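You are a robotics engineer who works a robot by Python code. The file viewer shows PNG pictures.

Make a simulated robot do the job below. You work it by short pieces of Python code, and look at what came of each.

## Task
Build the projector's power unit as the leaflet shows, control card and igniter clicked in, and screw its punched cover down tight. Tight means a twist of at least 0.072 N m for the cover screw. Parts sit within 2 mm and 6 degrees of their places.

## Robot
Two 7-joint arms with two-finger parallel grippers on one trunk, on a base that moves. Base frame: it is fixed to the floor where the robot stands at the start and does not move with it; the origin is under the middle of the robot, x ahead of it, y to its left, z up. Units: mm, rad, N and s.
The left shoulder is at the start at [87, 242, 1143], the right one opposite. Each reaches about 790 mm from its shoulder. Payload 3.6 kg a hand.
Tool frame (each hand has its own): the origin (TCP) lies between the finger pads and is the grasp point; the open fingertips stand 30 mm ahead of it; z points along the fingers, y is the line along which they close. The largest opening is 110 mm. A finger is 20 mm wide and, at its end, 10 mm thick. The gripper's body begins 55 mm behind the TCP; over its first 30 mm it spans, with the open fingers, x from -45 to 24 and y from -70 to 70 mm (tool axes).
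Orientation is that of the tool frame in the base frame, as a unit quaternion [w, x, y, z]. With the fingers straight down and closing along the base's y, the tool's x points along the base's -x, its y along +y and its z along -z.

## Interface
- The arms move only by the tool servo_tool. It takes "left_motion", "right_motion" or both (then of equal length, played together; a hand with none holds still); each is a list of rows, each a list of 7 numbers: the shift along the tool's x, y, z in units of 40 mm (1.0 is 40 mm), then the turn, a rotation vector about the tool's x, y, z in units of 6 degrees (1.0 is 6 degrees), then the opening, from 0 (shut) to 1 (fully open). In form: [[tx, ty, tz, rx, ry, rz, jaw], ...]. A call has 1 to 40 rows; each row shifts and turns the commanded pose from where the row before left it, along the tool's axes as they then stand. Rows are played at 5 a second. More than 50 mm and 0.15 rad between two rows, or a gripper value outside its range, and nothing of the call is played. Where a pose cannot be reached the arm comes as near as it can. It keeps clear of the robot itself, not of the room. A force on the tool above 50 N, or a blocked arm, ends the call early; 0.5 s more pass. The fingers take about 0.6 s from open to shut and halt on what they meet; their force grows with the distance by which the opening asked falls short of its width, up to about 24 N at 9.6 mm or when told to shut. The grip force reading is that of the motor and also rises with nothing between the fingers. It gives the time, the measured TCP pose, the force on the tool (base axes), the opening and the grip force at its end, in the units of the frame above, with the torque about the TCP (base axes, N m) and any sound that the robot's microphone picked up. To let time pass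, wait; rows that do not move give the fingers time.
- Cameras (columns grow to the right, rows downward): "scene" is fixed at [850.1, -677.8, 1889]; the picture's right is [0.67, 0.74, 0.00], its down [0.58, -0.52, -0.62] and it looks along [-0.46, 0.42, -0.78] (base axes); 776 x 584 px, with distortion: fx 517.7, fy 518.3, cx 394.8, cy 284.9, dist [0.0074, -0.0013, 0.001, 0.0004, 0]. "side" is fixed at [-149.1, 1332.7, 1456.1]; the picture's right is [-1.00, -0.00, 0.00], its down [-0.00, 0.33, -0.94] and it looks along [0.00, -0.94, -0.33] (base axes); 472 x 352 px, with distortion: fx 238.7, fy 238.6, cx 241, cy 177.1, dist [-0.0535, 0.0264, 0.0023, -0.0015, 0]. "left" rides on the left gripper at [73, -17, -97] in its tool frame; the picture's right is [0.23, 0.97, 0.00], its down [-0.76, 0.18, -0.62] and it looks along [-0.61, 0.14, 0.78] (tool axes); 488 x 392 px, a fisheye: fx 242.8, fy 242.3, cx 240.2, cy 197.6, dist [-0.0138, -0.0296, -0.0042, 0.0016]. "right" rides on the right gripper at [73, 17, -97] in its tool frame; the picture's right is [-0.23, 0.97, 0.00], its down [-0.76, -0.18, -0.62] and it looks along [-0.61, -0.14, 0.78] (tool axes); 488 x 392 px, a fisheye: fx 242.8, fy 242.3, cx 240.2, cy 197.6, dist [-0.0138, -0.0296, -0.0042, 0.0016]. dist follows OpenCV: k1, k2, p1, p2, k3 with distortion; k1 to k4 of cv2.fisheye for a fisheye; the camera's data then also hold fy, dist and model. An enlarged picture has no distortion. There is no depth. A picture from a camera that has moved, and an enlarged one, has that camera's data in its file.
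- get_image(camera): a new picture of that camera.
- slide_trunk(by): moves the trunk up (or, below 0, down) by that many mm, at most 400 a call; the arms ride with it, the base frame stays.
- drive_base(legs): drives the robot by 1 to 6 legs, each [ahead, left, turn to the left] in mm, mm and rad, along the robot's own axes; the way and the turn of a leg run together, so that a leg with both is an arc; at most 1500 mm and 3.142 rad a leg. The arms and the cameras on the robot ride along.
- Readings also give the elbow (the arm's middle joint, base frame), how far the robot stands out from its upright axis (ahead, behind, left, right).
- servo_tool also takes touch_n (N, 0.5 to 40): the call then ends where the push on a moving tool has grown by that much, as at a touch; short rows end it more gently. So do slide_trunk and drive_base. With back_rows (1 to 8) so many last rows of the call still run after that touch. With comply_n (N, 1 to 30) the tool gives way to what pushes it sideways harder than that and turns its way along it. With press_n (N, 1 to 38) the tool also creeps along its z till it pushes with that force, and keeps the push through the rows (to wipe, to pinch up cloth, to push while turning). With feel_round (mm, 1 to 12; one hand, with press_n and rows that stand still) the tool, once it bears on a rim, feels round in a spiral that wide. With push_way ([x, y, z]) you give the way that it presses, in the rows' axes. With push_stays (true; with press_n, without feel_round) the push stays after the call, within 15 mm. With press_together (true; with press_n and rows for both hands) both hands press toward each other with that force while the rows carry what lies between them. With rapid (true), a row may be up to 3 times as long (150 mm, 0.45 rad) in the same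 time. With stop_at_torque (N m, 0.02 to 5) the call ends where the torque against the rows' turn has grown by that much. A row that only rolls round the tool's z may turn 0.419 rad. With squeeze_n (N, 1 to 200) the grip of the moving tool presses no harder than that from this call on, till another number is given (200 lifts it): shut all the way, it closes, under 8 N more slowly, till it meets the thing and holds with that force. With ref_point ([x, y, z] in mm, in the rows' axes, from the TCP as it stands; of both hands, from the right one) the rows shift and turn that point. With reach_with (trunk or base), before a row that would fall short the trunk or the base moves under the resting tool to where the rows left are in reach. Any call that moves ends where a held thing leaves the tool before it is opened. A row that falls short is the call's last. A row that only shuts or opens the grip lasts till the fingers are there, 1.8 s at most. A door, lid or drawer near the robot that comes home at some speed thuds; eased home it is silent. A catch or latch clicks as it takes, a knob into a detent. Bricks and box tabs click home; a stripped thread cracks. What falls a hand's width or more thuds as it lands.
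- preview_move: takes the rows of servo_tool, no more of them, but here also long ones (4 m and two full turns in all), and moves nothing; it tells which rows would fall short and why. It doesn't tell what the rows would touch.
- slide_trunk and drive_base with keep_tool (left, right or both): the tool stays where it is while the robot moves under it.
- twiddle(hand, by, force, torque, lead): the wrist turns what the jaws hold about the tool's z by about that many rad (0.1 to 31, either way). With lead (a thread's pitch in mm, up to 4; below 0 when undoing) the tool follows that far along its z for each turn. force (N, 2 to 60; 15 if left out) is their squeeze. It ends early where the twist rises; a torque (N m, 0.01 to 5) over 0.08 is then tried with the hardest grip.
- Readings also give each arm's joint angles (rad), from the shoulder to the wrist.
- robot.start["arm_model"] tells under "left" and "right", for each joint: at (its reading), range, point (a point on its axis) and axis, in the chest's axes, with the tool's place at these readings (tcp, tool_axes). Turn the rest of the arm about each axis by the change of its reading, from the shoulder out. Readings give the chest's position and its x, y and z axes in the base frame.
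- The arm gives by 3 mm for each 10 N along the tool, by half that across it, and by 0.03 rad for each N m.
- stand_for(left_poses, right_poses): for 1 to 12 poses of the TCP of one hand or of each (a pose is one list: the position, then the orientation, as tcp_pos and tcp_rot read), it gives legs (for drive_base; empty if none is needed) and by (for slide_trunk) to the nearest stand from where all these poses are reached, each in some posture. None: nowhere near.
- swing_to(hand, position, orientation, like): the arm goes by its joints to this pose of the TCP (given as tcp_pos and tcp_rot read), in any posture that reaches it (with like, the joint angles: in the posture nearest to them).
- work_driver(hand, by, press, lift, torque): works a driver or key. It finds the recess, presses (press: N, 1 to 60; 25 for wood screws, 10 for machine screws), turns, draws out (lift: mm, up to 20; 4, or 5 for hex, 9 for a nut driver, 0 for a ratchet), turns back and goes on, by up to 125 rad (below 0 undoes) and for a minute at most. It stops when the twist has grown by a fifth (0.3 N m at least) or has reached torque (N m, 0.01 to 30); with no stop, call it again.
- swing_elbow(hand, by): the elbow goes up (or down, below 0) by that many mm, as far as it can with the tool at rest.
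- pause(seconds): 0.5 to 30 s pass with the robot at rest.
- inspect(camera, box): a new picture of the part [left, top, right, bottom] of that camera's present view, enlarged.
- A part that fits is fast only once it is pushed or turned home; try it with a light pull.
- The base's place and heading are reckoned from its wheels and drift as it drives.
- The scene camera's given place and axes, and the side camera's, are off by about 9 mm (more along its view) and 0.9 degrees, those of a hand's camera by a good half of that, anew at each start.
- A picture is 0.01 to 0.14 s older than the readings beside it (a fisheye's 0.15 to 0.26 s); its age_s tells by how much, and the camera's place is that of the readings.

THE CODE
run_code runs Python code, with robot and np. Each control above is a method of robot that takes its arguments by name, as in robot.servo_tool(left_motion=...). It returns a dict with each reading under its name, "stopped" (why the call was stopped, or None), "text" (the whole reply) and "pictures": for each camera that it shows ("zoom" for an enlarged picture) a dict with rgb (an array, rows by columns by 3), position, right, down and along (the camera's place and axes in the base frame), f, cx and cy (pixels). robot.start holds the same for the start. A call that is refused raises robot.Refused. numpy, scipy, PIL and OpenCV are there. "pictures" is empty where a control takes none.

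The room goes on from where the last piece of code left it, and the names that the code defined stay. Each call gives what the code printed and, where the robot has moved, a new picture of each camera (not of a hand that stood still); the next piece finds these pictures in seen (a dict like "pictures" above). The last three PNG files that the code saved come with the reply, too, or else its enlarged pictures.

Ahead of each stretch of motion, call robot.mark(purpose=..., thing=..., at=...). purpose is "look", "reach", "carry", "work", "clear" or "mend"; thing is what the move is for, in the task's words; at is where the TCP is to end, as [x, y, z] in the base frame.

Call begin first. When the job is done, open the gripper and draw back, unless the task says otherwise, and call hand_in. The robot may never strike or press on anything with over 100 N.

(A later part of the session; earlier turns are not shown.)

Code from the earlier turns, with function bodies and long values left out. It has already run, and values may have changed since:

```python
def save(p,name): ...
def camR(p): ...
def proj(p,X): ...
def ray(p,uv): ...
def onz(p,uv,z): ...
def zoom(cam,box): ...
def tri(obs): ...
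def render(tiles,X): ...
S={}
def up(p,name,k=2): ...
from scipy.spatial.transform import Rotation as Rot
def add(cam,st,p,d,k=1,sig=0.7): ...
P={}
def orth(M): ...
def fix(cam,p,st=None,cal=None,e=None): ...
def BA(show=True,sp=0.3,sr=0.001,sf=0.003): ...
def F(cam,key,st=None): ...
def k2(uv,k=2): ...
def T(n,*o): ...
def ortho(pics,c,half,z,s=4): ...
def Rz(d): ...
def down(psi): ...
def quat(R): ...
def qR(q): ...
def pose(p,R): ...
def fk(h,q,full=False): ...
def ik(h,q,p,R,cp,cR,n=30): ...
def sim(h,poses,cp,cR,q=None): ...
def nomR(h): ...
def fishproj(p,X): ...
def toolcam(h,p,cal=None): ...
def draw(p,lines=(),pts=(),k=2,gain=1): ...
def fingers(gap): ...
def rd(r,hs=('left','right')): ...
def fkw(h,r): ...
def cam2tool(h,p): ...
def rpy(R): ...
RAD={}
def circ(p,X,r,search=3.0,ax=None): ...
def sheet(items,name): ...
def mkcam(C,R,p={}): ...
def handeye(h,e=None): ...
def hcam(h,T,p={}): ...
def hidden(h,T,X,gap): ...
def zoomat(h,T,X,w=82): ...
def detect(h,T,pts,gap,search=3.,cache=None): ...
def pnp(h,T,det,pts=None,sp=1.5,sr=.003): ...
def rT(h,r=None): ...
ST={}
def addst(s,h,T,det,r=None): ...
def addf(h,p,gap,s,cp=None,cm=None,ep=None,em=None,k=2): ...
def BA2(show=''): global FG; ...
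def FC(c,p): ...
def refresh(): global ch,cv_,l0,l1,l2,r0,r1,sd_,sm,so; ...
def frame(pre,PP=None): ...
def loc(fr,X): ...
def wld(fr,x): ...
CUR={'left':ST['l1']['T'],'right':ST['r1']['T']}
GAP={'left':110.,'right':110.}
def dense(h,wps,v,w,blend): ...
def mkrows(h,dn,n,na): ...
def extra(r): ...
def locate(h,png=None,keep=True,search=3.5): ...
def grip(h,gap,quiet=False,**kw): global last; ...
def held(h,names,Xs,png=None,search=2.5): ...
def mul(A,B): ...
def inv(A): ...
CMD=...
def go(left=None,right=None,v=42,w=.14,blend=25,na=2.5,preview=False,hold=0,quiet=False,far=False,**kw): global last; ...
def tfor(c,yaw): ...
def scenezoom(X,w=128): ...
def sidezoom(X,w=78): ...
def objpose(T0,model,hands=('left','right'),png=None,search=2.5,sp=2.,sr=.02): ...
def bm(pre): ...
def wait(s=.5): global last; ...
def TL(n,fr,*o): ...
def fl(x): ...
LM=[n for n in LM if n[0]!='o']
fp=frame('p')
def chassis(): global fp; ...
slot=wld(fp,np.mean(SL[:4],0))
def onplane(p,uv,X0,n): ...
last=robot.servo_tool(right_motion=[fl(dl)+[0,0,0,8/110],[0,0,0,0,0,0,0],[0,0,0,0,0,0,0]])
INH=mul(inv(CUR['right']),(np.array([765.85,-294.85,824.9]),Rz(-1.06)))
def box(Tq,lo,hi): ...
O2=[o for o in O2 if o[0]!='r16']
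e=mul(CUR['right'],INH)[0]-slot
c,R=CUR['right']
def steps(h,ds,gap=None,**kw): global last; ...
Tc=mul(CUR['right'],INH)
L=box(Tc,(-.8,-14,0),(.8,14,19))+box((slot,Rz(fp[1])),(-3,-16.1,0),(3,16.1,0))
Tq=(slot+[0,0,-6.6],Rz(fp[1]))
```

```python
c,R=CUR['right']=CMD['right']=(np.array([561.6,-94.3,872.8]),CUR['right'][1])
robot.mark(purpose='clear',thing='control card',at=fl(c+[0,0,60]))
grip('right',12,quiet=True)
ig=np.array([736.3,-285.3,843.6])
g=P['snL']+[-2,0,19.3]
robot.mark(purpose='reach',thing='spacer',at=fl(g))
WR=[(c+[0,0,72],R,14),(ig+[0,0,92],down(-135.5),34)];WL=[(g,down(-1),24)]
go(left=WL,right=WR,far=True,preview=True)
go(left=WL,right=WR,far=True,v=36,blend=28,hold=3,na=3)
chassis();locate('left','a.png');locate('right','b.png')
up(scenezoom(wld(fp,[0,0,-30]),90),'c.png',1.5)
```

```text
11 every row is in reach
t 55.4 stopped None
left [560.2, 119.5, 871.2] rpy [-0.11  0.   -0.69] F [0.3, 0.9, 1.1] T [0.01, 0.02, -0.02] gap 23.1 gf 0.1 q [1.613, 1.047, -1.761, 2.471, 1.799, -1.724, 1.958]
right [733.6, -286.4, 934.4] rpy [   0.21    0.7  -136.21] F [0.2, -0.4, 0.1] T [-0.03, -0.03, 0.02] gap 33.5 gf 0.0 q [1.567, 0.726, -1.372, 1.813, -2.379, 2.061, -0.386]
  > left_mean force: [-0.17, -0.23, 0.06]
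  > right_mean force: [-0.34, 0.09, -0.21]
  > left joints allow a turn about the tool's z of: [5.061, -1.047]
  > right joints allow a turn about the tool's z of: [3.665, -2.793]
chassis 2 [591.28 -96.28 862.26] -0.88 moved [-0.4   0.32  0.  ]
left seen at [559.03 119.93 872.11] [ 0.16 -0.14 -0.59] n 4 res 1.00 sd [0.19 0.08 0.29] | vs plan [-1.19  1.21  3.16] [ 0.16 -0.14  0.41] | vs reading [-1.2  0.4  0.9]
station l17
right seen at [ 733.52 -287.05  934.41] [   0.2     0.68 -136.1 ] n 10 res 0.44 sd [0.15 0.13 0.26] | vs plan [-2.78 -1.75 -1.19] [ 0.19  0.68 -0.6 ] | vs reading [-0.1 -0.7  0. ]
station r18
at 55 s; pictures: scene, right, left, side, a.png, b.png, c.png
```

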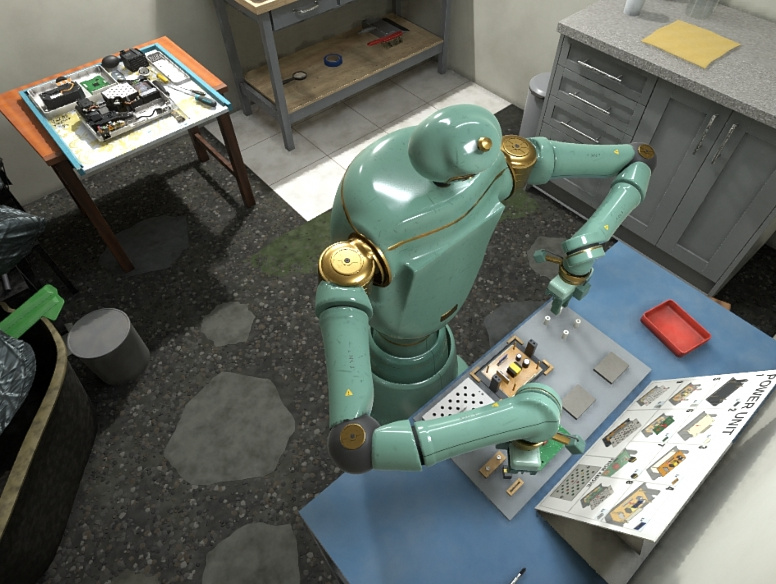

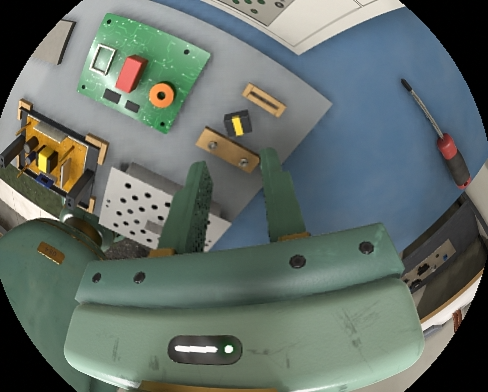

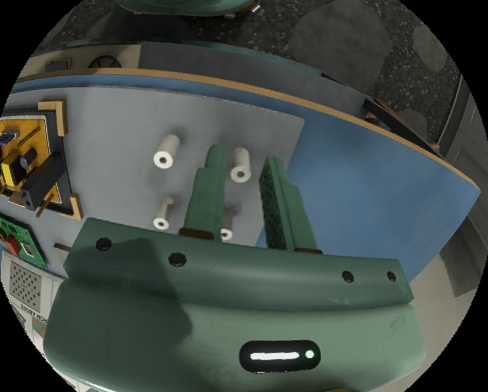

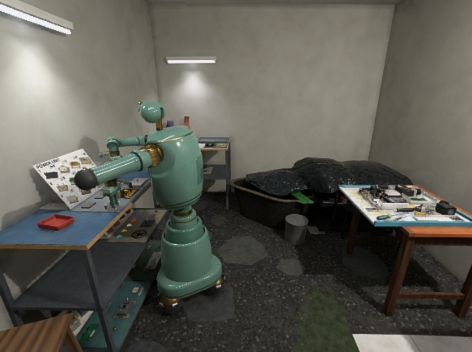

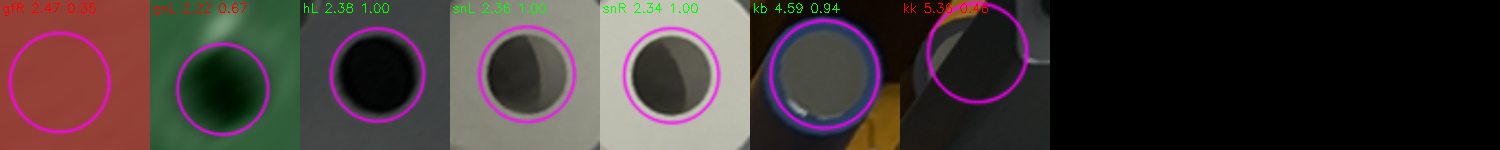

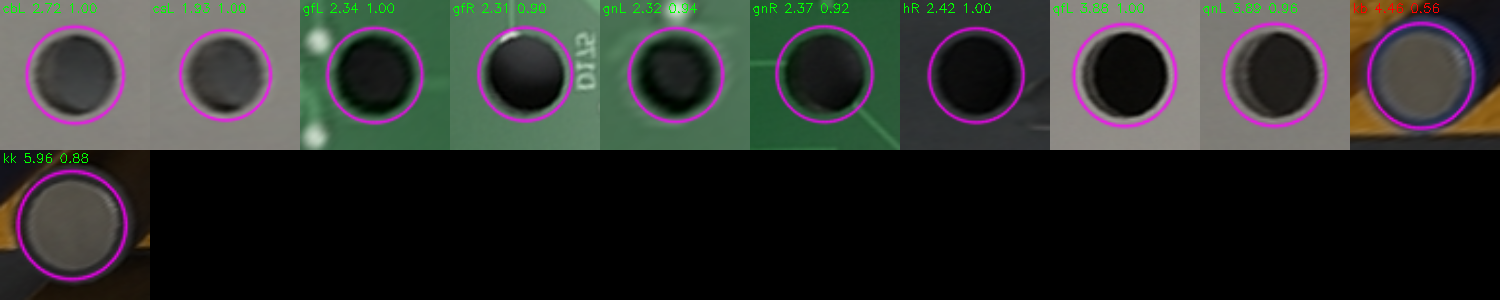

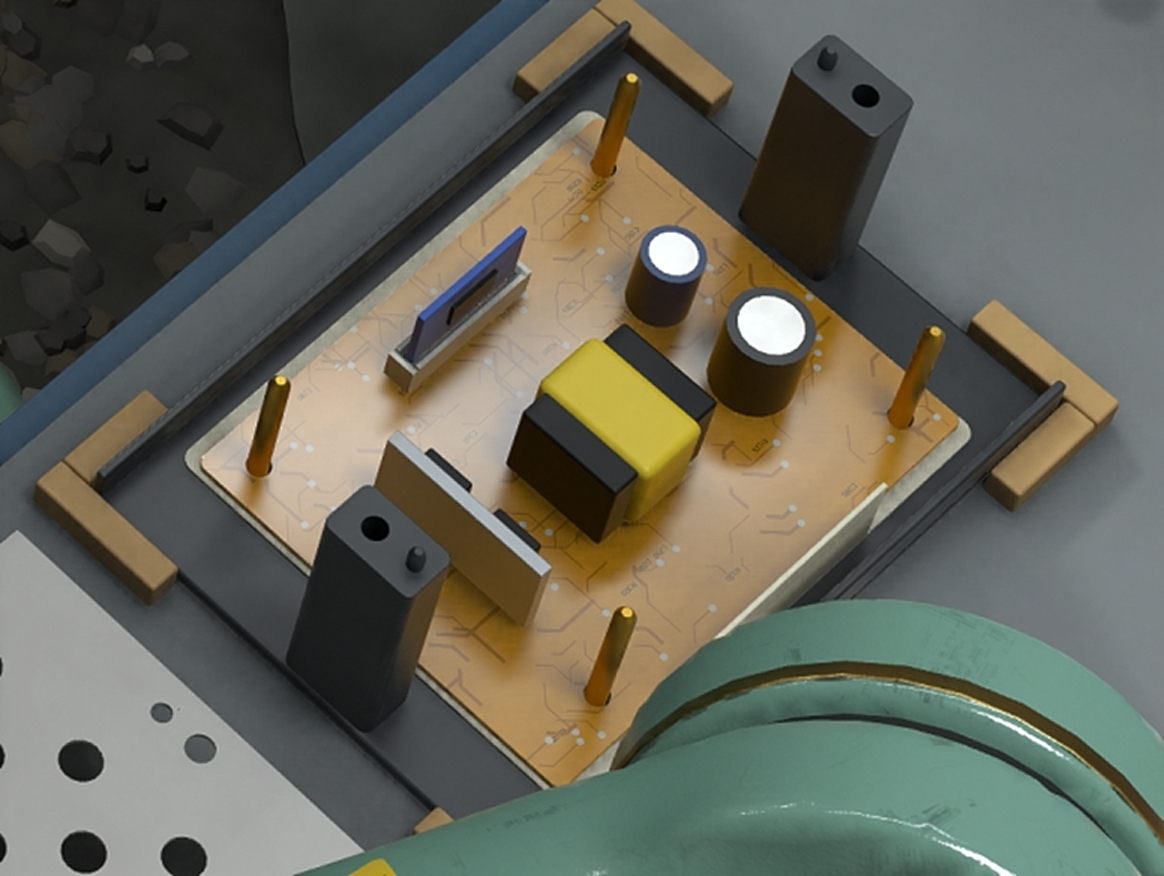

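```python
def caps():
    zs=scenezoom(fp[0])
    for n in ('kb','kk'):
        d=circ(zs,P[n],RAD[n],1.5)
        if d['ok']>.9 and abs(d['r']-RAD[n])<.15: P[n]=d['X']
caps()
def spacer_in_hand(n):
    global INH
    d=held('left',[n],[P[n]],search=3)
    X=d[n]['X'] if n in d and d[n]['good'] else np.r_[P[n][0],CUR['left'][0][1],P[n][2]]
    INH=mul(inv(CUR['left']),(X-[0,0,24.9],Rz(rpy(CUR['left'][1])[2])));print('in hand',INH[0])
def ring(c,r,R=np.eye(3)):
    a=np.linspace(0,2*np.pi,49);return c+np.c_[np.cos(a)*r,np.sin(a)*r,0*a]@R.T
def spacer_view(pin):
    Tc=mul(CUR['left'],INH);e=Tc[0]-P[pin];print('spacer foot - pin tip',e.round(2))
    top=Tc[0]+Tc[1][:,2]*24.9
    L=[ring(Tc[0],6,Tc[1]),ring(top,6,Tc[1]),ring(P[pin],.9),[P[pin],P[pin]-[0,0,31]]]
    save(np.hstack([draw(zoomat('left',CUR['left'],P[pin]+[0,0,3],70),L,gain=1.4),draw(zoomat('right',CUR['right'],P[pin]+[0,0,3],56),L,gain=1.4)]),'a.png');return e
go(left=[(g+[0,.2,0],None,20)],v=3,na=1,quiet=True);grip('left',0);wait()
LM.remove('snL');locate('left',keep=False);spacer_in_hand('snL')
assert 9<last['left_finger_gap']<13
def carry_spacer(pin,bias=(0,0,0)):
    tg=tfor(P[pin]+[0,0,5]+np.array(bias),-1)
    robot.mark(purpose='carry',thing='spacer',at=fl(tg[0]-[0,0,36]))
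    c=CMD['left'][0];print('cmd-cur',c-CUR['left'][0])
    go(left=[([c[0],c[1],938],None),([tg[0][0],tg[0][1],945],tg[1]),(tg[0],tg[1])],far=True,v=36,blend=25,na=3.5,hold=3)
    chassis();locate('left','b.png',keep=False);locate('right',keep=False);return spacer_view(pin)
e=carry_spacer('pfR')
```

```text
t 57.3 stopped None
left [559.8, 118.5, 868.3] rpy [-0.11  0.   -0.69] F [-0.9, 0.8, 1.5] T [0.01, 0.0, 0.01] gap 10.8 gf 23.4 q [1.602, 1.038, -1.765, 2.464, 1.785, -1.719, 1.96]
  > left_mean force: [0.14, -0.11, 0.64]
  > right_mean force: [0.4, 0.05, 0.14]
  > left joints allow a turn about the tool's z of: [5.061, -1.047]
left seen at [559.89 118.36 868.01] [ 0.1  -0.08 -0.75] n 4 res 0.46 sd [0.19 0.11 0.25] | vs plan [-0.33 -0.56 -0.94] [-0.06  0.07 -0.16] | vs reading [ 0.1 -0.1 -0.3]
snL True [562.35 118.35 849.65] [ 0.13 -0.37  0.  ] r 2.35
in hand [-2.404 -0.057 43.259]
cmd-cur [ 1.505 -0.67  -2.217]
t 61.3 stopped None
left [622.3, -133.6, 912.5] rpy [ 0.23  0.11 -0.92] F [0.2, 0.6, -0.5] T [0.0, 0.02, 0.03] gap 10.8 gf 23.8 q [1.754, 0.126, -1.695, 1.838, 2.075, -1.751, 2.234]
  > left_mean force: [0.08, -0.16, -0.31]
  > right_mean force: [0.02, 0.46, 0.2]
  > left joints allow a turn about the tool's z of: [5.76, -1.745]
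chassis 1 [591.28 -96.29 862.26] -0.88 moved [-0.4   0.31  0.  ]
left seen at [ 622.23 -133.37  911.72] [ 0.2   0.06 -0.76] n 15 res 0.43 sd [0.07 0.05 0.05] | vs plan [-0.98 -0.47  1.2 ] [0.09 0.14 0.25] | vs reading [-0.1  0.2 -0.8]
right seen at [ 733.46 -286.91  934.3 ] [   0.19    0.66 -136.04] n 11 res 0.18 sd [0.14 0.11 0.23] | vs plan [-0.05  0.14 -0.11] [-0.01 -0.02  0.06] | vs reading [-0.1 -0.5 -0. ]
spacer foot - pin tip [-1.09 -0.38  6.2 ]
at 61 s; pictures: scene, left, side, b.png, a.png
```

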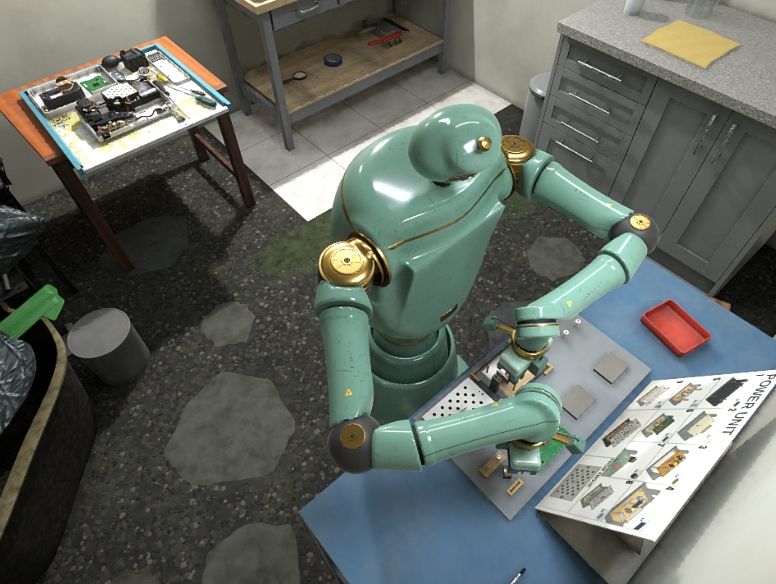

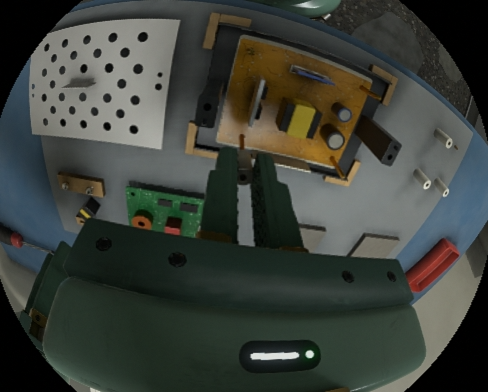

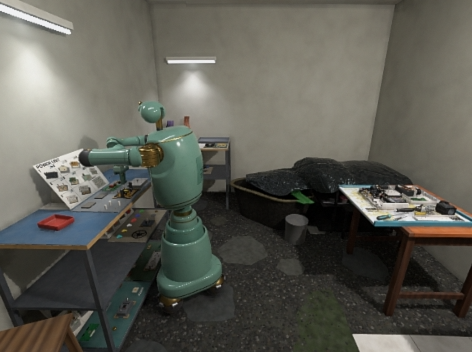

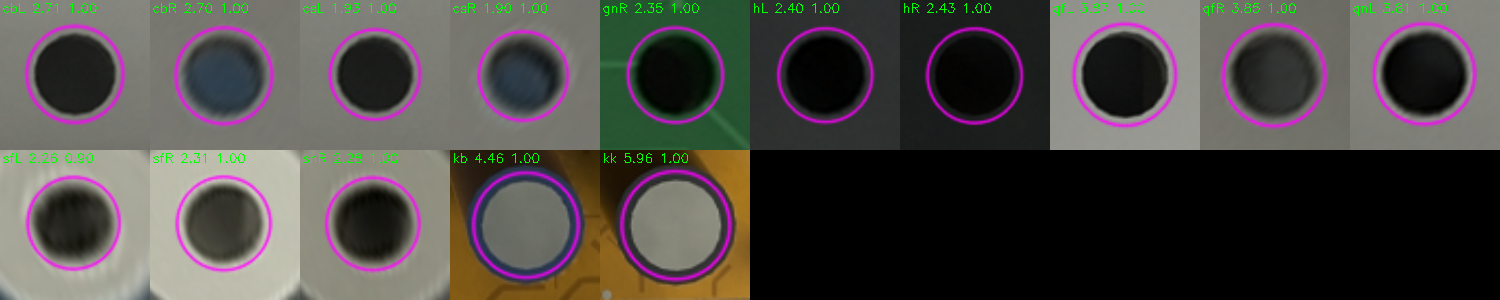

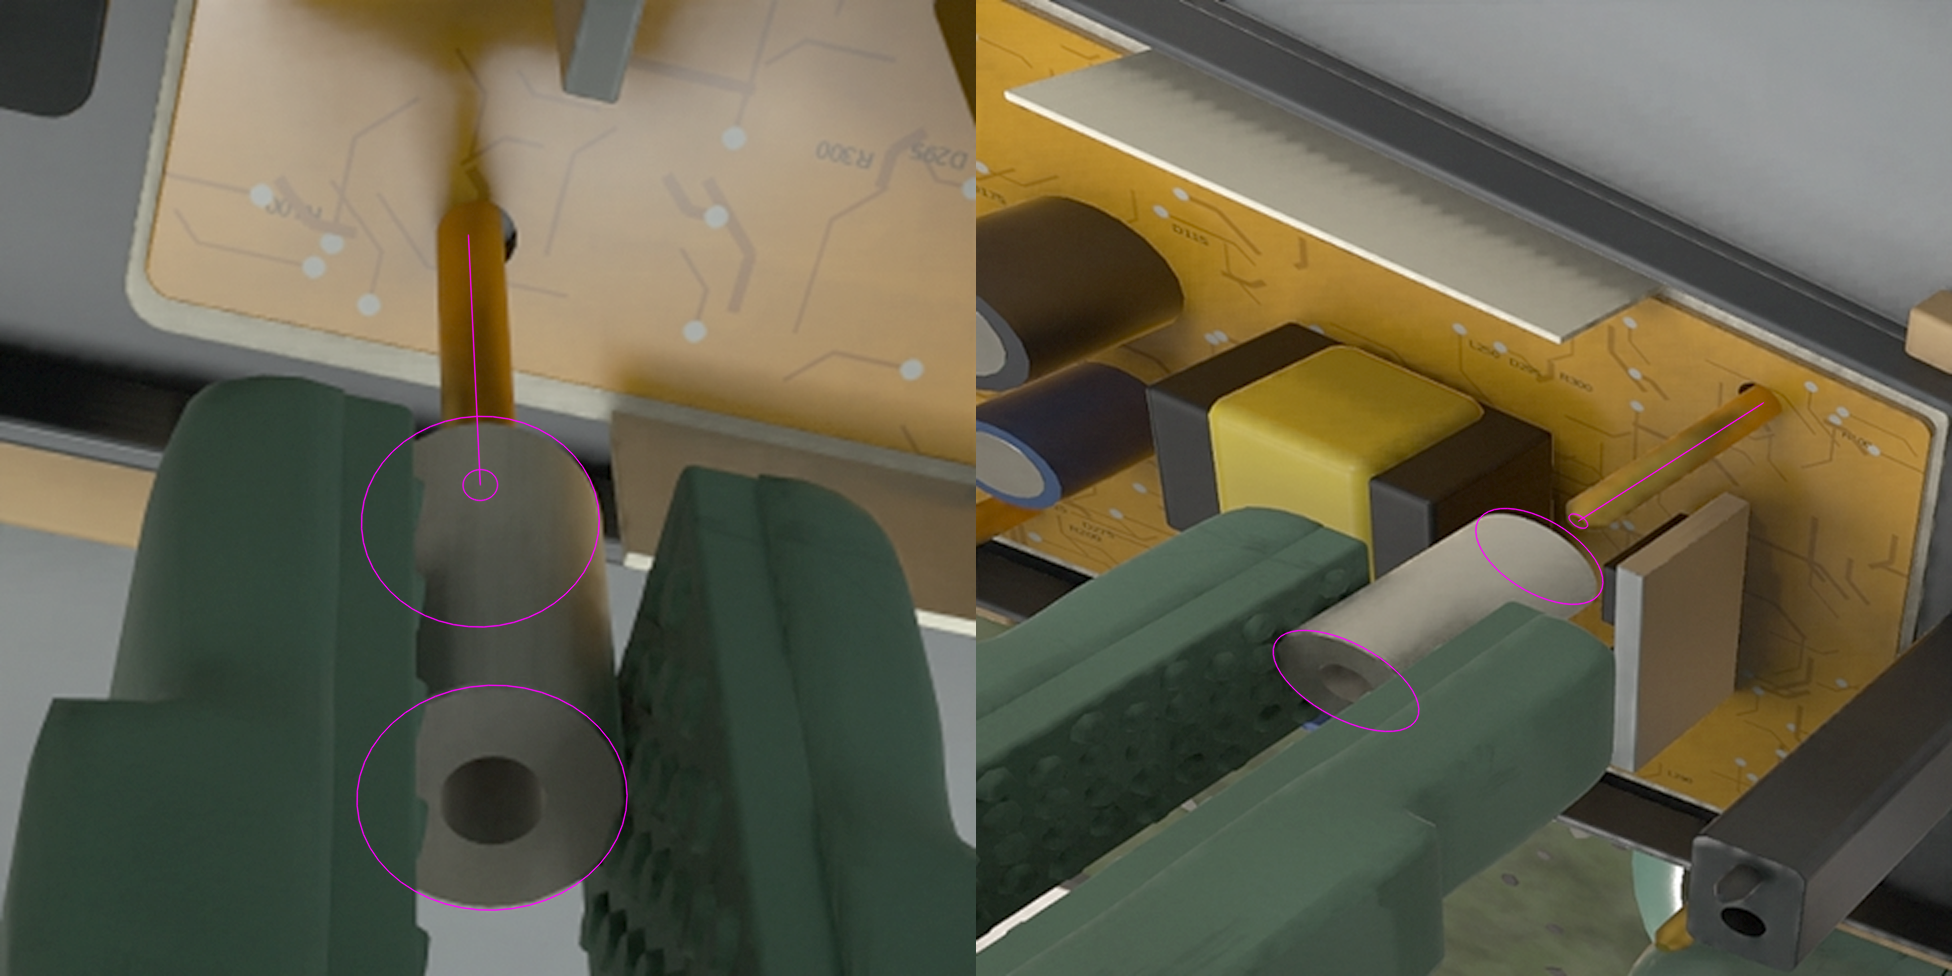

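```python
def spacer_down(pin,e,k=(1.05,.8)):
    c,R=CUR['left'];dd=-np.r_[e[:2]*k,0]
    go(left=[(c+dd+[0,0,-(e[2]-2)],R),(c+dd+[0,0,-e[2]-31.3],R)],v=4.5,blend=1.5,na=3,touch_n=6,hold=2)
    locate('left',keep=False);return spacer_view(pin)
e=spacer_down('pfR',e)
```

```text
OFF left [ 1.935  2.068 29.783]
t 62.9 stopped stopped in row 5 (left hand): the force on the tool changed by as much as was asked; the commanded pose now lies on the row's line, as far along as the tool got
left [625.3, -131.0, 904.0] rpy [ 0.12  0.11 -0.92] F [0.2, -0.6, 1.6] T [0.0, 0.05, -0.01] gap 10.8 gf 24.3 q [1.74, 0.129, -1.702, 1.829, 2.056, -1.744, 2.218]
  > left joints allow a turn about the tool's z of: [5.76, -1.745]
  > stopped in row 5 (left hand): the force on the tool changed by as much as was asked; the commanded pose now lies on the row's line, as far along as the tool got
left seen at [ 625.72 -131.58  904.79] [ 0.2   0.13 -0.75] n 15 res 0.41 sd [0.06 0.05 0.05] | vs plan [ 0.42 -0.58  0.79] [0.09 0.02 0.17] | vs reading [ 0.4 -0.6  0.8]
spacer foot - pin tip [ 2.35  1.41 -0.73]
at 63 s; pictures: scene, left, side, a.png
```

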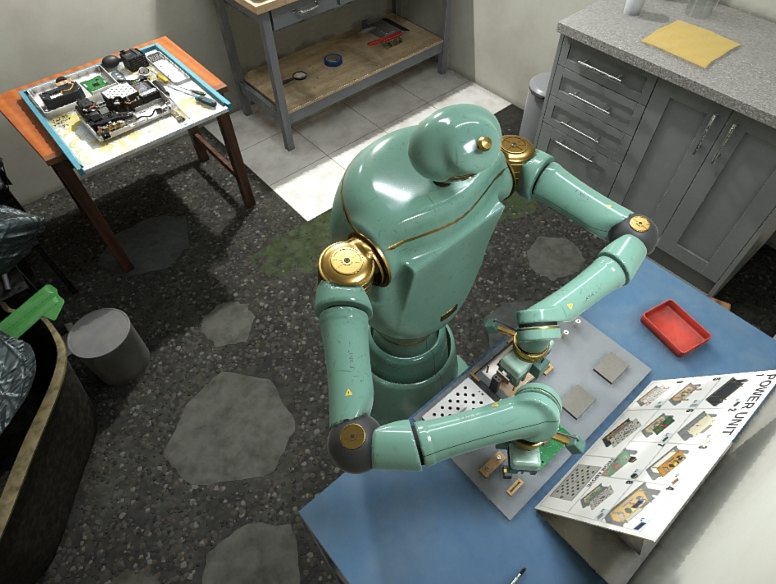

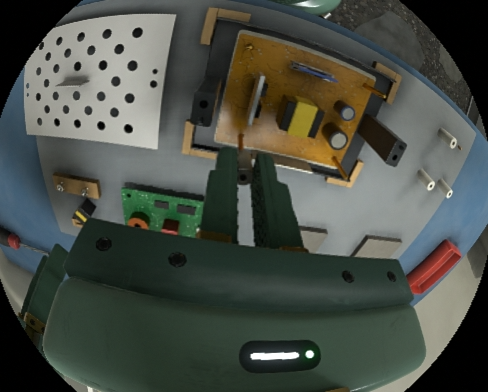

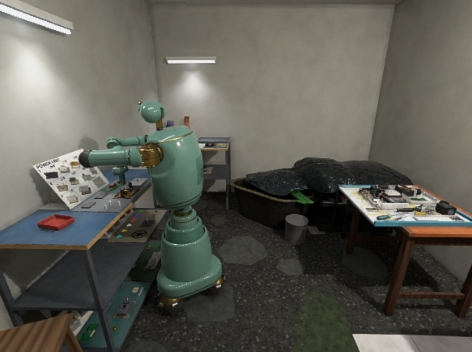

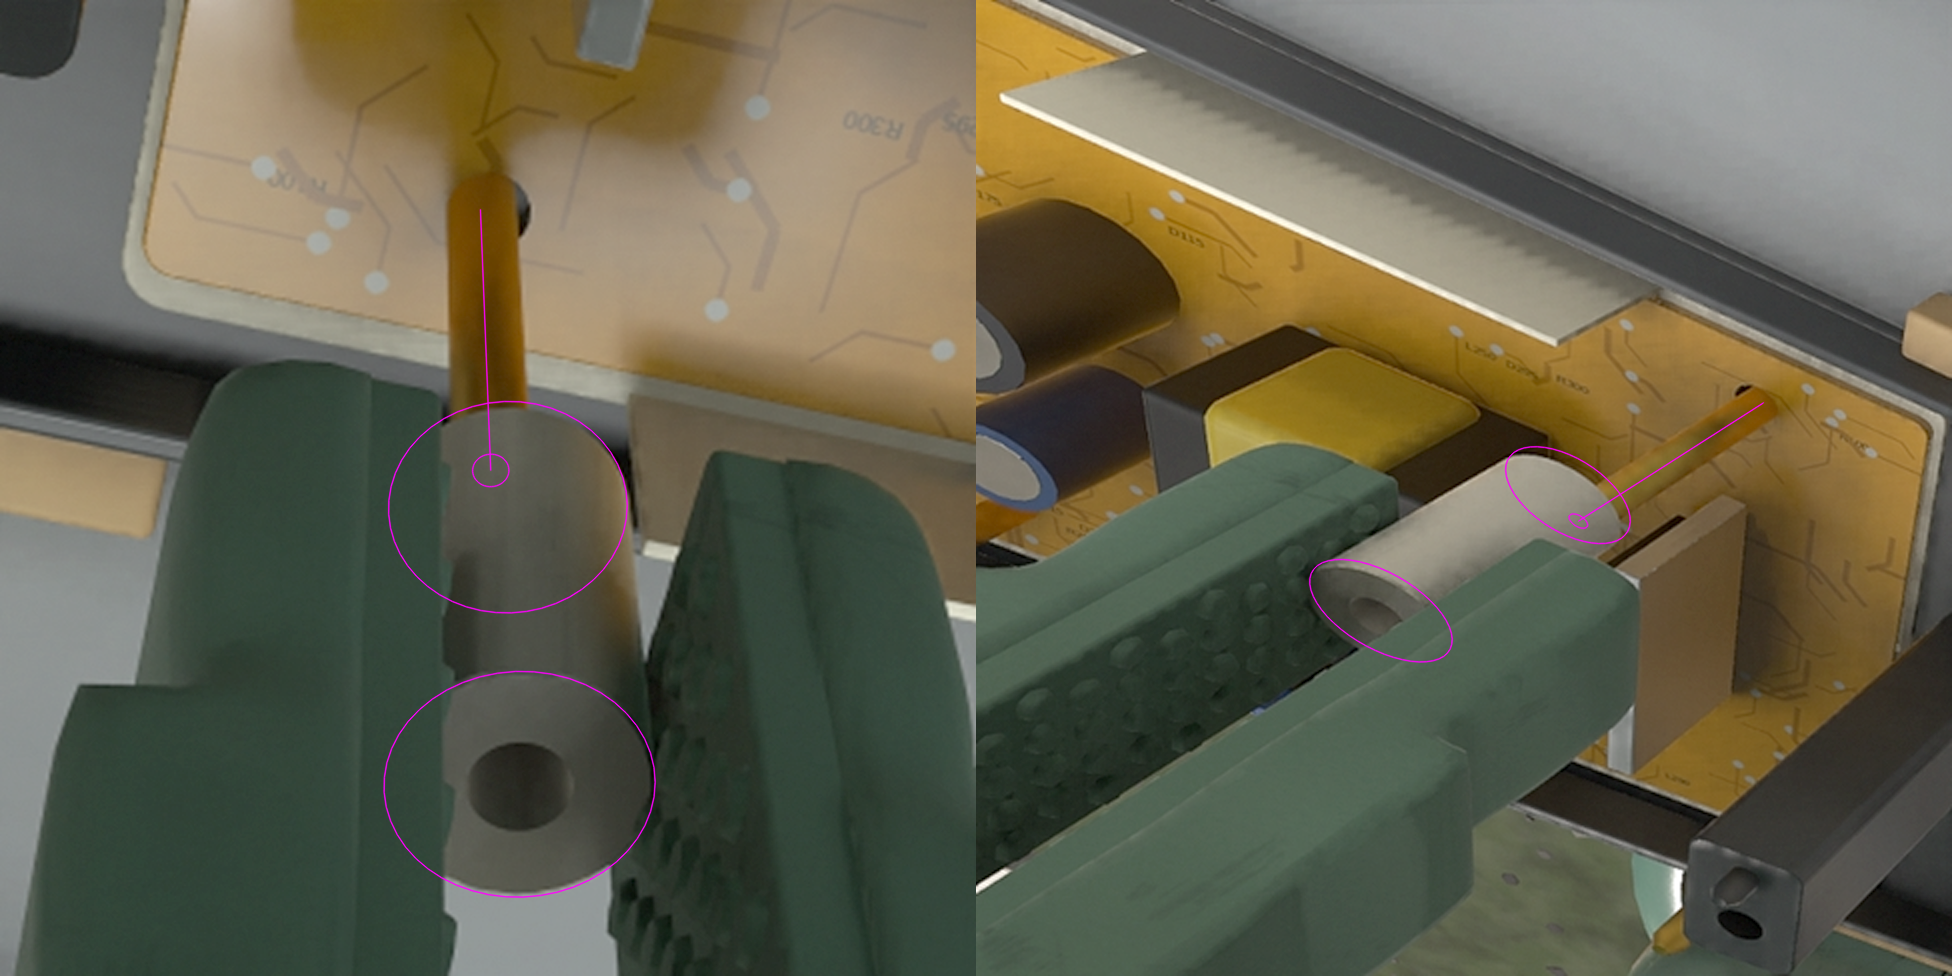

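```python
robot.mark(purpose='mend',thing='spacer',at=fl(CUR['left'][0]-[e[0],e[1],0]))
print(last['chest position'],last['chest axes'])
steps('left',[[-.5,-.3,1.0],[-1.0,-.6,.3],[-.5,-.3,0],[0,0,0],[0,0,0],[0,0,0]])
locate('left',keep=False);locate('right',keep=False);e=spacer_view('pfR')
```

```text
[301.7, -99.9, 1145.4] [[0.9823, 0.007, -0.187], [-0.0071, 1.0, 0.0001], [0.187, 0.0013, 0.9824]]
t 64.1 stopped None
left [623.6, -133.5, 906.9] rpy [ 0.23  0.11 -0.92] F [0.1, 0.3, -0.8] T [-0.01, 0.02, -0.02] gap 10.8 gf 24.8 q [1.747, 0.124, -1.702, 1.833, 2.063, -1.744, 2.227]
  > left_mean force: [-0.16, -0.08, 0.48]
  > right_mean force: [0.17, -0.16, -0.22]
  > left joints allow a turn about the tool's z of: [5.76, -1.745]
left seen at [ 623.05 -133.42  907.01] [ 0.2   0.06 -0.76] n 15 res 0.55 sd [0.06 0.05 0.05] | vs plan [-0.66 -0.64  0.92] [ 0.   -0.08 -0.01] | vs reading [-0.5  0.1  0.1]
right seen at [ 733.41 -286.91  934.21] [   0.2     0.66 -136.05] n 11 res 0.21 sd [0.14 0.11 0.23] | vs plan [-0.05 -0.   -0.08] [ 0.    0.   -0.01] | vs reading [-0.2 -0.5 -0.1]
spacer foot - pin tip [-0.25 -0.42  1.49]
at 64 s; pictures: scene, side, a.png
```

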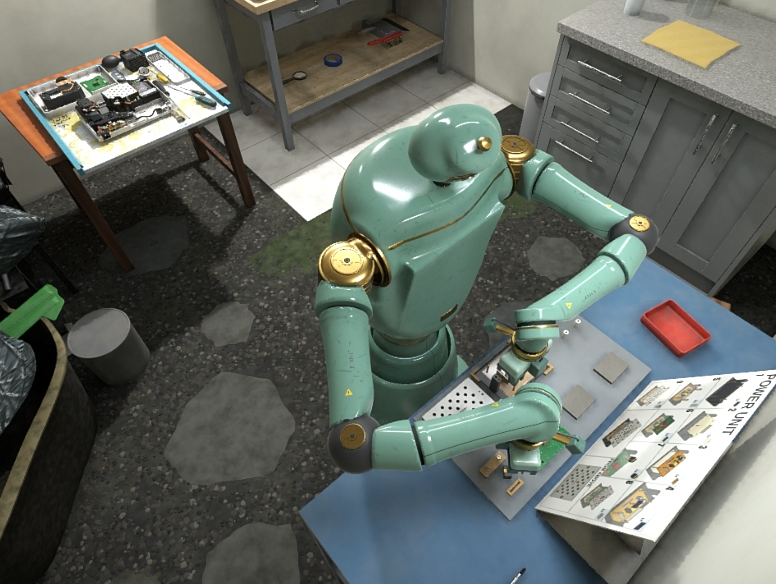

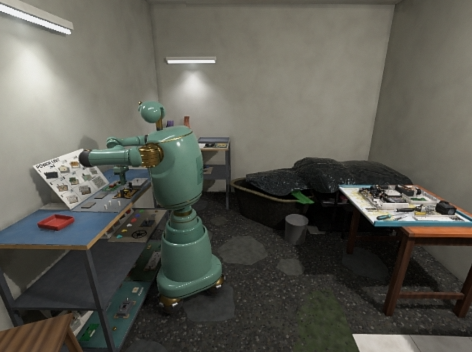

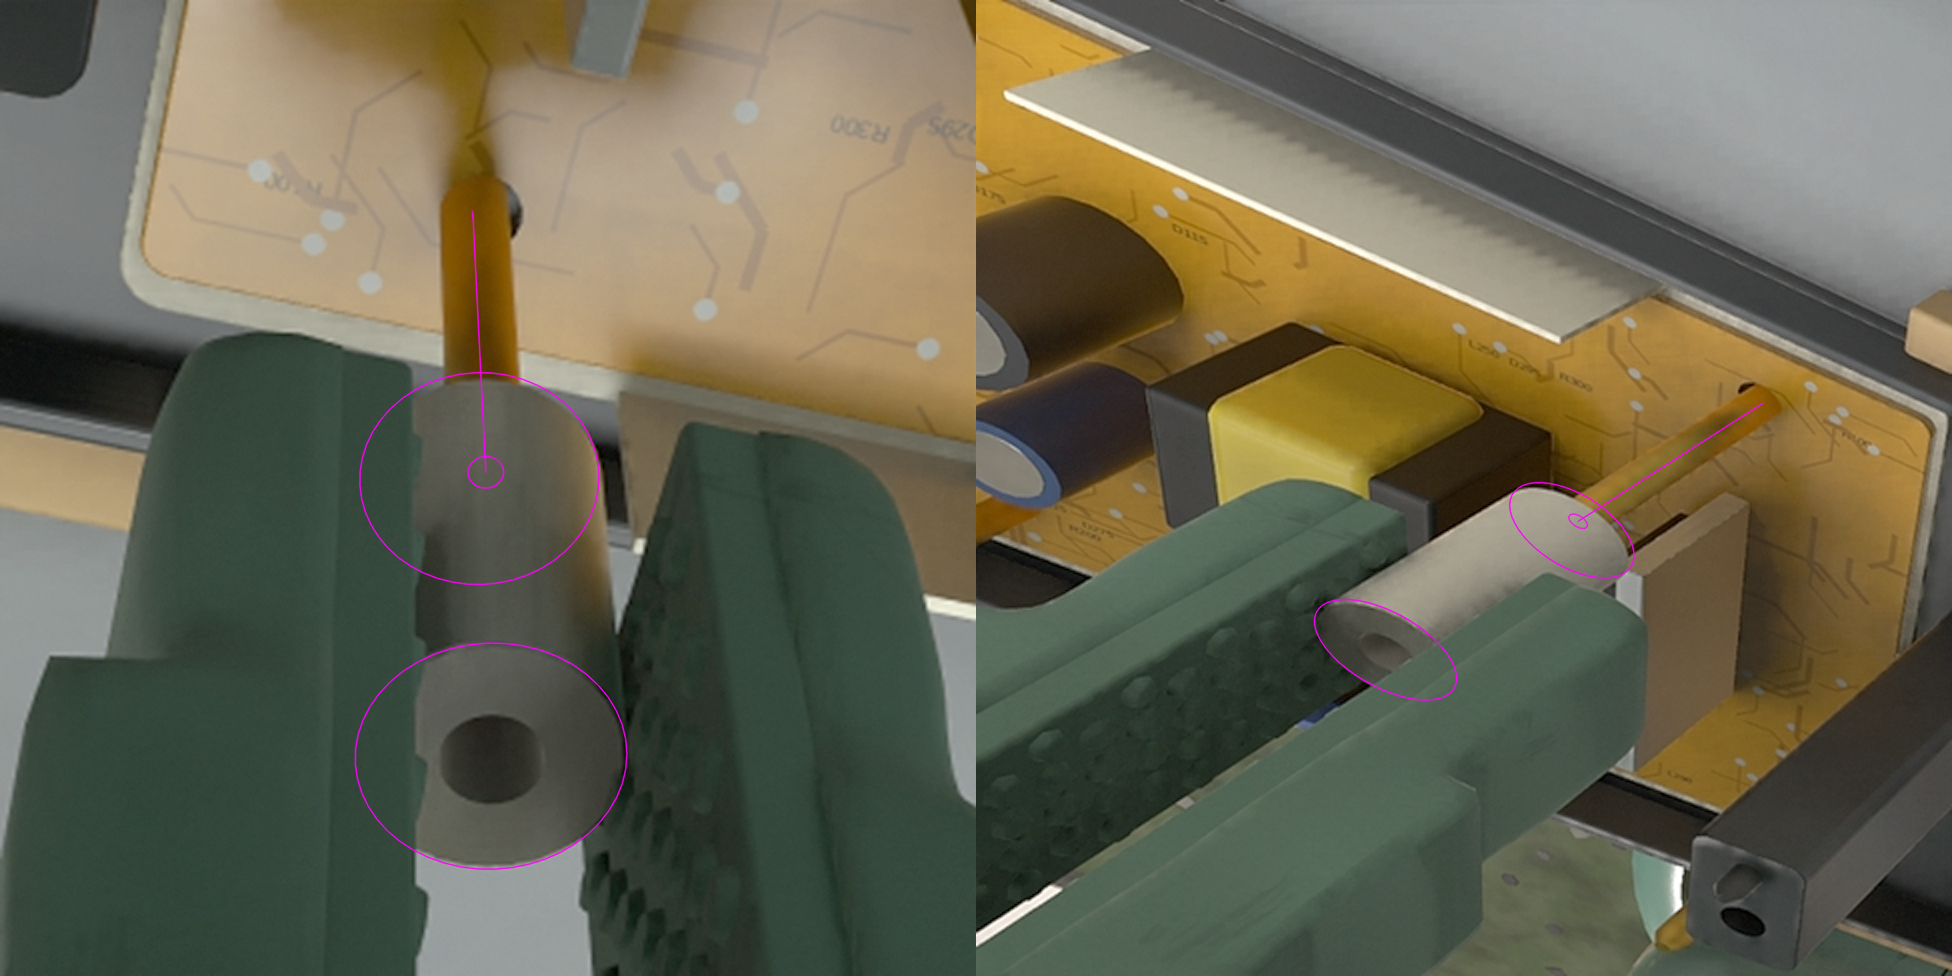

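```python
robot.mark(purpose='carry',thing='spacer',at=fl(CUR['left'][0]-[0,0,33]))
steps('left',[[.05,.1,-.5]]+[[0,0,-.7]]*5+[[0,0,-1.2],[0,0,-2],[0,0,-3]]+[[0,0,-4]]*4+[[0,0,-3],[0,0,-2],[0,0,-1.2],[0,0,-.8]],touch_n=7)
wait();extra(last)
locate('left',keep=False);locate('right',keep=False);e=spacer_view('pfR')
```

```text
t 67.9 stopped None
left [622.5, -132.9, 874.1] rpy [ 0.11 -0.23 -0.8 ] F [1.9, -0.4, 0.8] T [-0.04, -0.07, 0.02] gap 10.8 gf 24.2 q [1.677, 0.12, -1.74, 1.815, 1.965, -1.703, 2.21]
  > left joints allow a turn about the tool's z of: [5.585, -0.873]
  > left_mean force: [2.01, -0.82, 0.59]
  > right_mean force: [-0.35, -0.12, 0.06]
left seen at [ 622.95 -132.87  873.45] [ 0.18 -0.08 -0.76] n 11 res 0.44 sd [0.04 0.05 0.07] | vs plan [-0.15  0.45 -0.36] [-0.03 -0.13  0.  ] | vs reading [ 0.5  0.  -0.6]
right seen at [ 733.68 -286.95  934.15] [   0.19    0.68 -136.05] n 11 res 0.17 sd [0.14 0.11 0.23] | vs plan [ 0.27 -0.04 -0.07] [-0.    0.01  0.01] | vs reading [-0.1 -0.5 -0.1]
spacer foot - pin tip [ -0.25   0.11 -32.06]
at 68 s; pictures: scene, left, side, a.png
```

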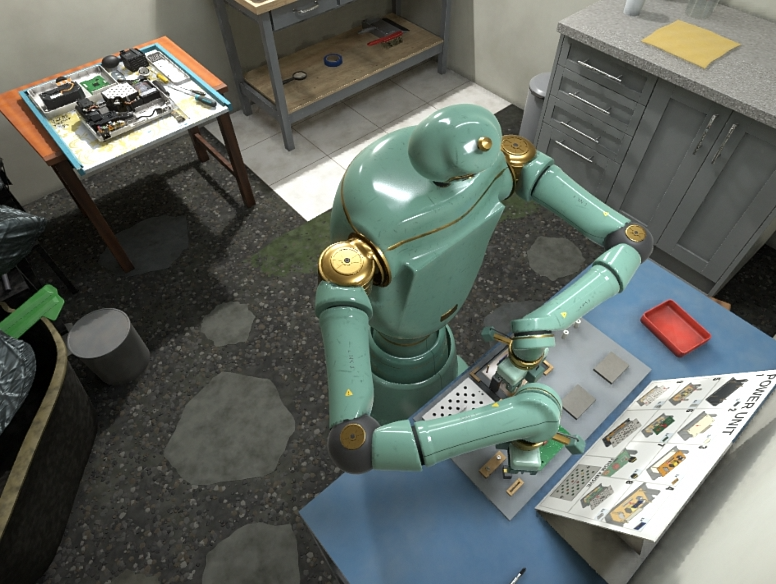

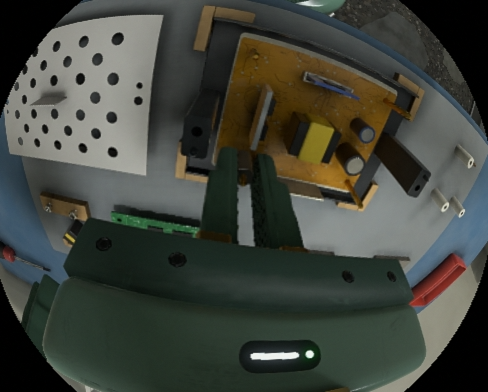

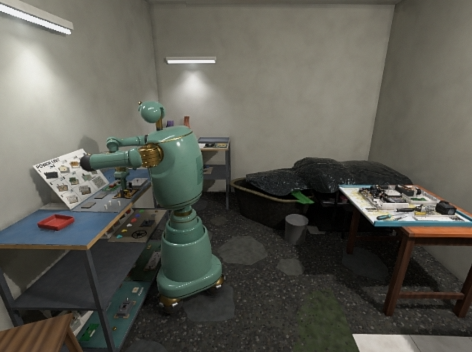

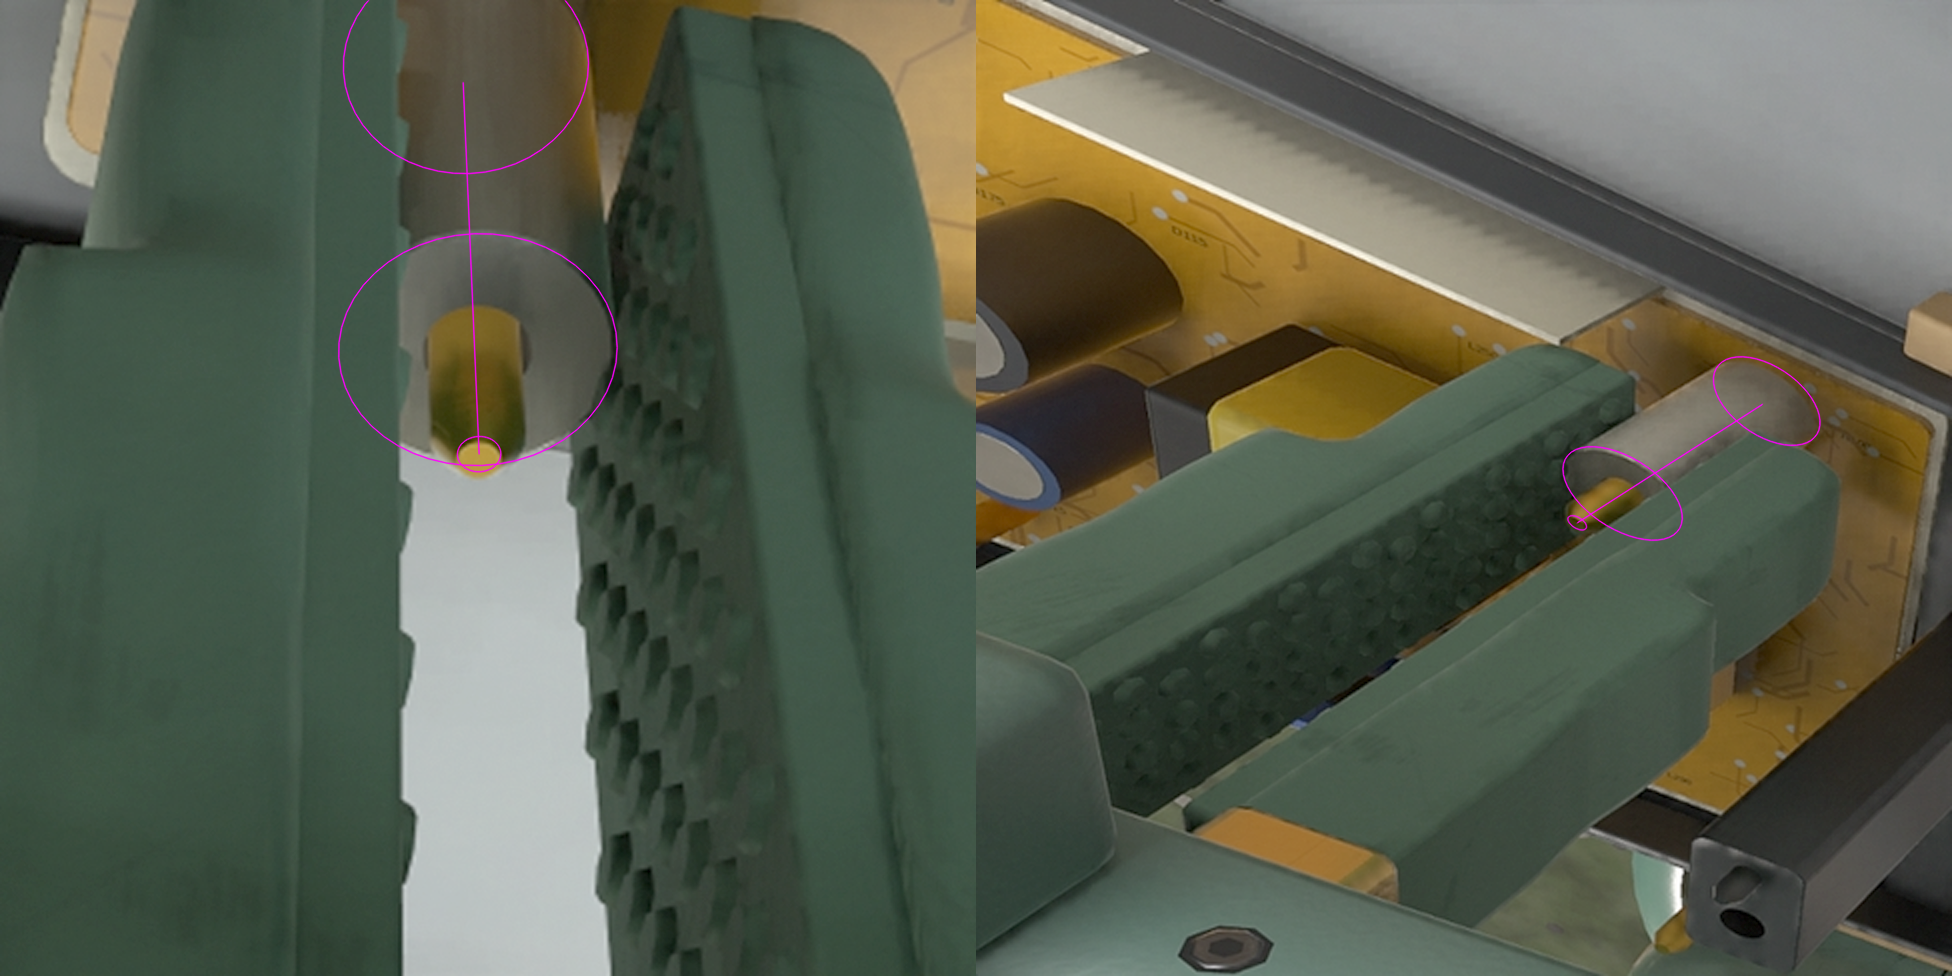

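```python
ND=[6.]
def mkrows(h,dn,n,na):
    D,sl,s=dn;nd=min(ND[0],2*na)
    if na>=2.5: n=n+2
    k=np.arange(n)+.5;x=np.clip((n-k)/nd,0,1)
    vel=np.minimum(1,k/na)*((x*x*(3-2*x))*x**.5 if na>=2.5 else np.minimum(1,(n-k)/na));u=np.cumsum(vel)/vel.sum()*s[-1]
    Q=np.array([np.interp(u,s,D[:,j]) for j in range(5)]).T;t,R=CUR[h];rows=[]
    for q in Q:
        R1=sl(min(q[3],sl.times[-1])).as_matrix();rows.append([float(x) for x in np.r_[R.T@(q[:3]-t)/40,np.degrees(Rot.from_matrix(R.T@R1).as_rotvec())/6,np.clip(q[4]/110,0,1)]]);t,R=q[:3],R1
    return rows,(t,R),Q[-1,4]
def fetch_spacer(n):
    c,R=CMD['left']=CUR['left']
    robot.mark(purpose='clear',thing='spacer',at=fl([c[0],c[1],925]))
    grip('left',18,quiet=True)
    g=P[n]+[0,0,19.3];robot.mark(purpose='reach',thing='spacer',at=fl(g))
    go(left=[([c[0],c[1],935],R,18),([g[0],g[1],930],down(-1),24),(g,down(-1),24)],far=True,v=36,blend=28,na=3,hold=2,quiet=True)
    locate('left',keep=False);e=g-CUR['left'][0]
    if abs(e[1])>1.5: steps('left',[[0,e[1]*.7,0]])
    grip('left',0,quiet=True);wait();rd(last,('left',))
    LM.remove(n);c0=CUR['left'];locate('left',keep=False)
    if len([k for k in LM if k[0]=='s'])<2 and abs(e[1])<=1.5: CUR['left']=c0
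    spacer_in_hand(n);assert 9<last['left_finger_gap']<13
fetch_spacer('sfL')
e=carry_spacer('pnR',(0,0,-1.5))
```

```text
left seen at [617.59 117.54 868.1 ] [-0.18  0.11 -0.86] n 5 res 0.44 sd [0.1  0.08 0.15] | vs plan [ 0.41 -0.33 -0.84] [-0.18  0.11  0.14] | vs reading [-0.6 -0.1 -0.7]
t 73.6 stopped None
left [617.4, 117.4, 868.1] rpy [-0.23  0.12 -0.92] F [0.2, 0.2, -0.2] T [0.01, 0.0, -0.02] gap 11.1 gf 24.3 q [1.597, 0.972, -1.702, 2.253, 1.857, -1.709, 1.803]
left seen at [618.   117.7  867.98] [-0.13  0.14 -0.87] n 4 res 0.14 sd [0.13 0.15 0.27] | vs plan [ 0.41  0.16 -0.12] [ 0.05  0.02 -0.01] | vs reading [ 0.6  0.3 -0.1]
sfL True [617.94 117.79 849.65] [ 0.76 -0.07  0.  ] r 2.37
in hand [-0.038  0.197 43.239]
cmd-cur [-0.82   0.166  0.961]
t 77.5 stopped None
left [555.1, -144.5, 909.0] rpy [-0.23  0.   -0.92] F [0.0, 0.4, 0.4] T [0.01, -0.02, -0.02] gap 11.1 gf 24.4 q [1.787, 0.059, -1.735, 2.011, 2.042, -1.689, 2.443]
  > left_mean force: [0.3, -0.05, 0.18]
  > right_mean force: [-0.17, -0.29, 0.13]
  > left joints allow a turn about the tool's z of: [5.934, -1.571]
chassis 2 [591.23 -96.31 862.26] -0.86 moved [-0.45  0.28  0.  ]
left seen at [ 555.8  -142.9   908.56] [-0.17  0.1  -0.86] n 13 res 0.40 sd [0.1  0.07 0.07] | vs plan [ 0.06 -0.11 -0.44] [-0.03 -0.03  0.14] | vs reading [ 0.7  1.6 -0.4]
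right seen at [ 733.44 -286.99  934.29] [   0.19    0.65 -136.05] n 9 res 0.17 sd [0.17 0.13 0.28] | vs plan [-0.24 -0.04  0.14] [-0.   -0.02 -0.01] | vs reading [-0.1 -0.6 -0. ]
spacer foot - pin tip [ 0.12 -0.1   3.06]
at 78 s; pictures: scene, left, side, b.png, a.png
```

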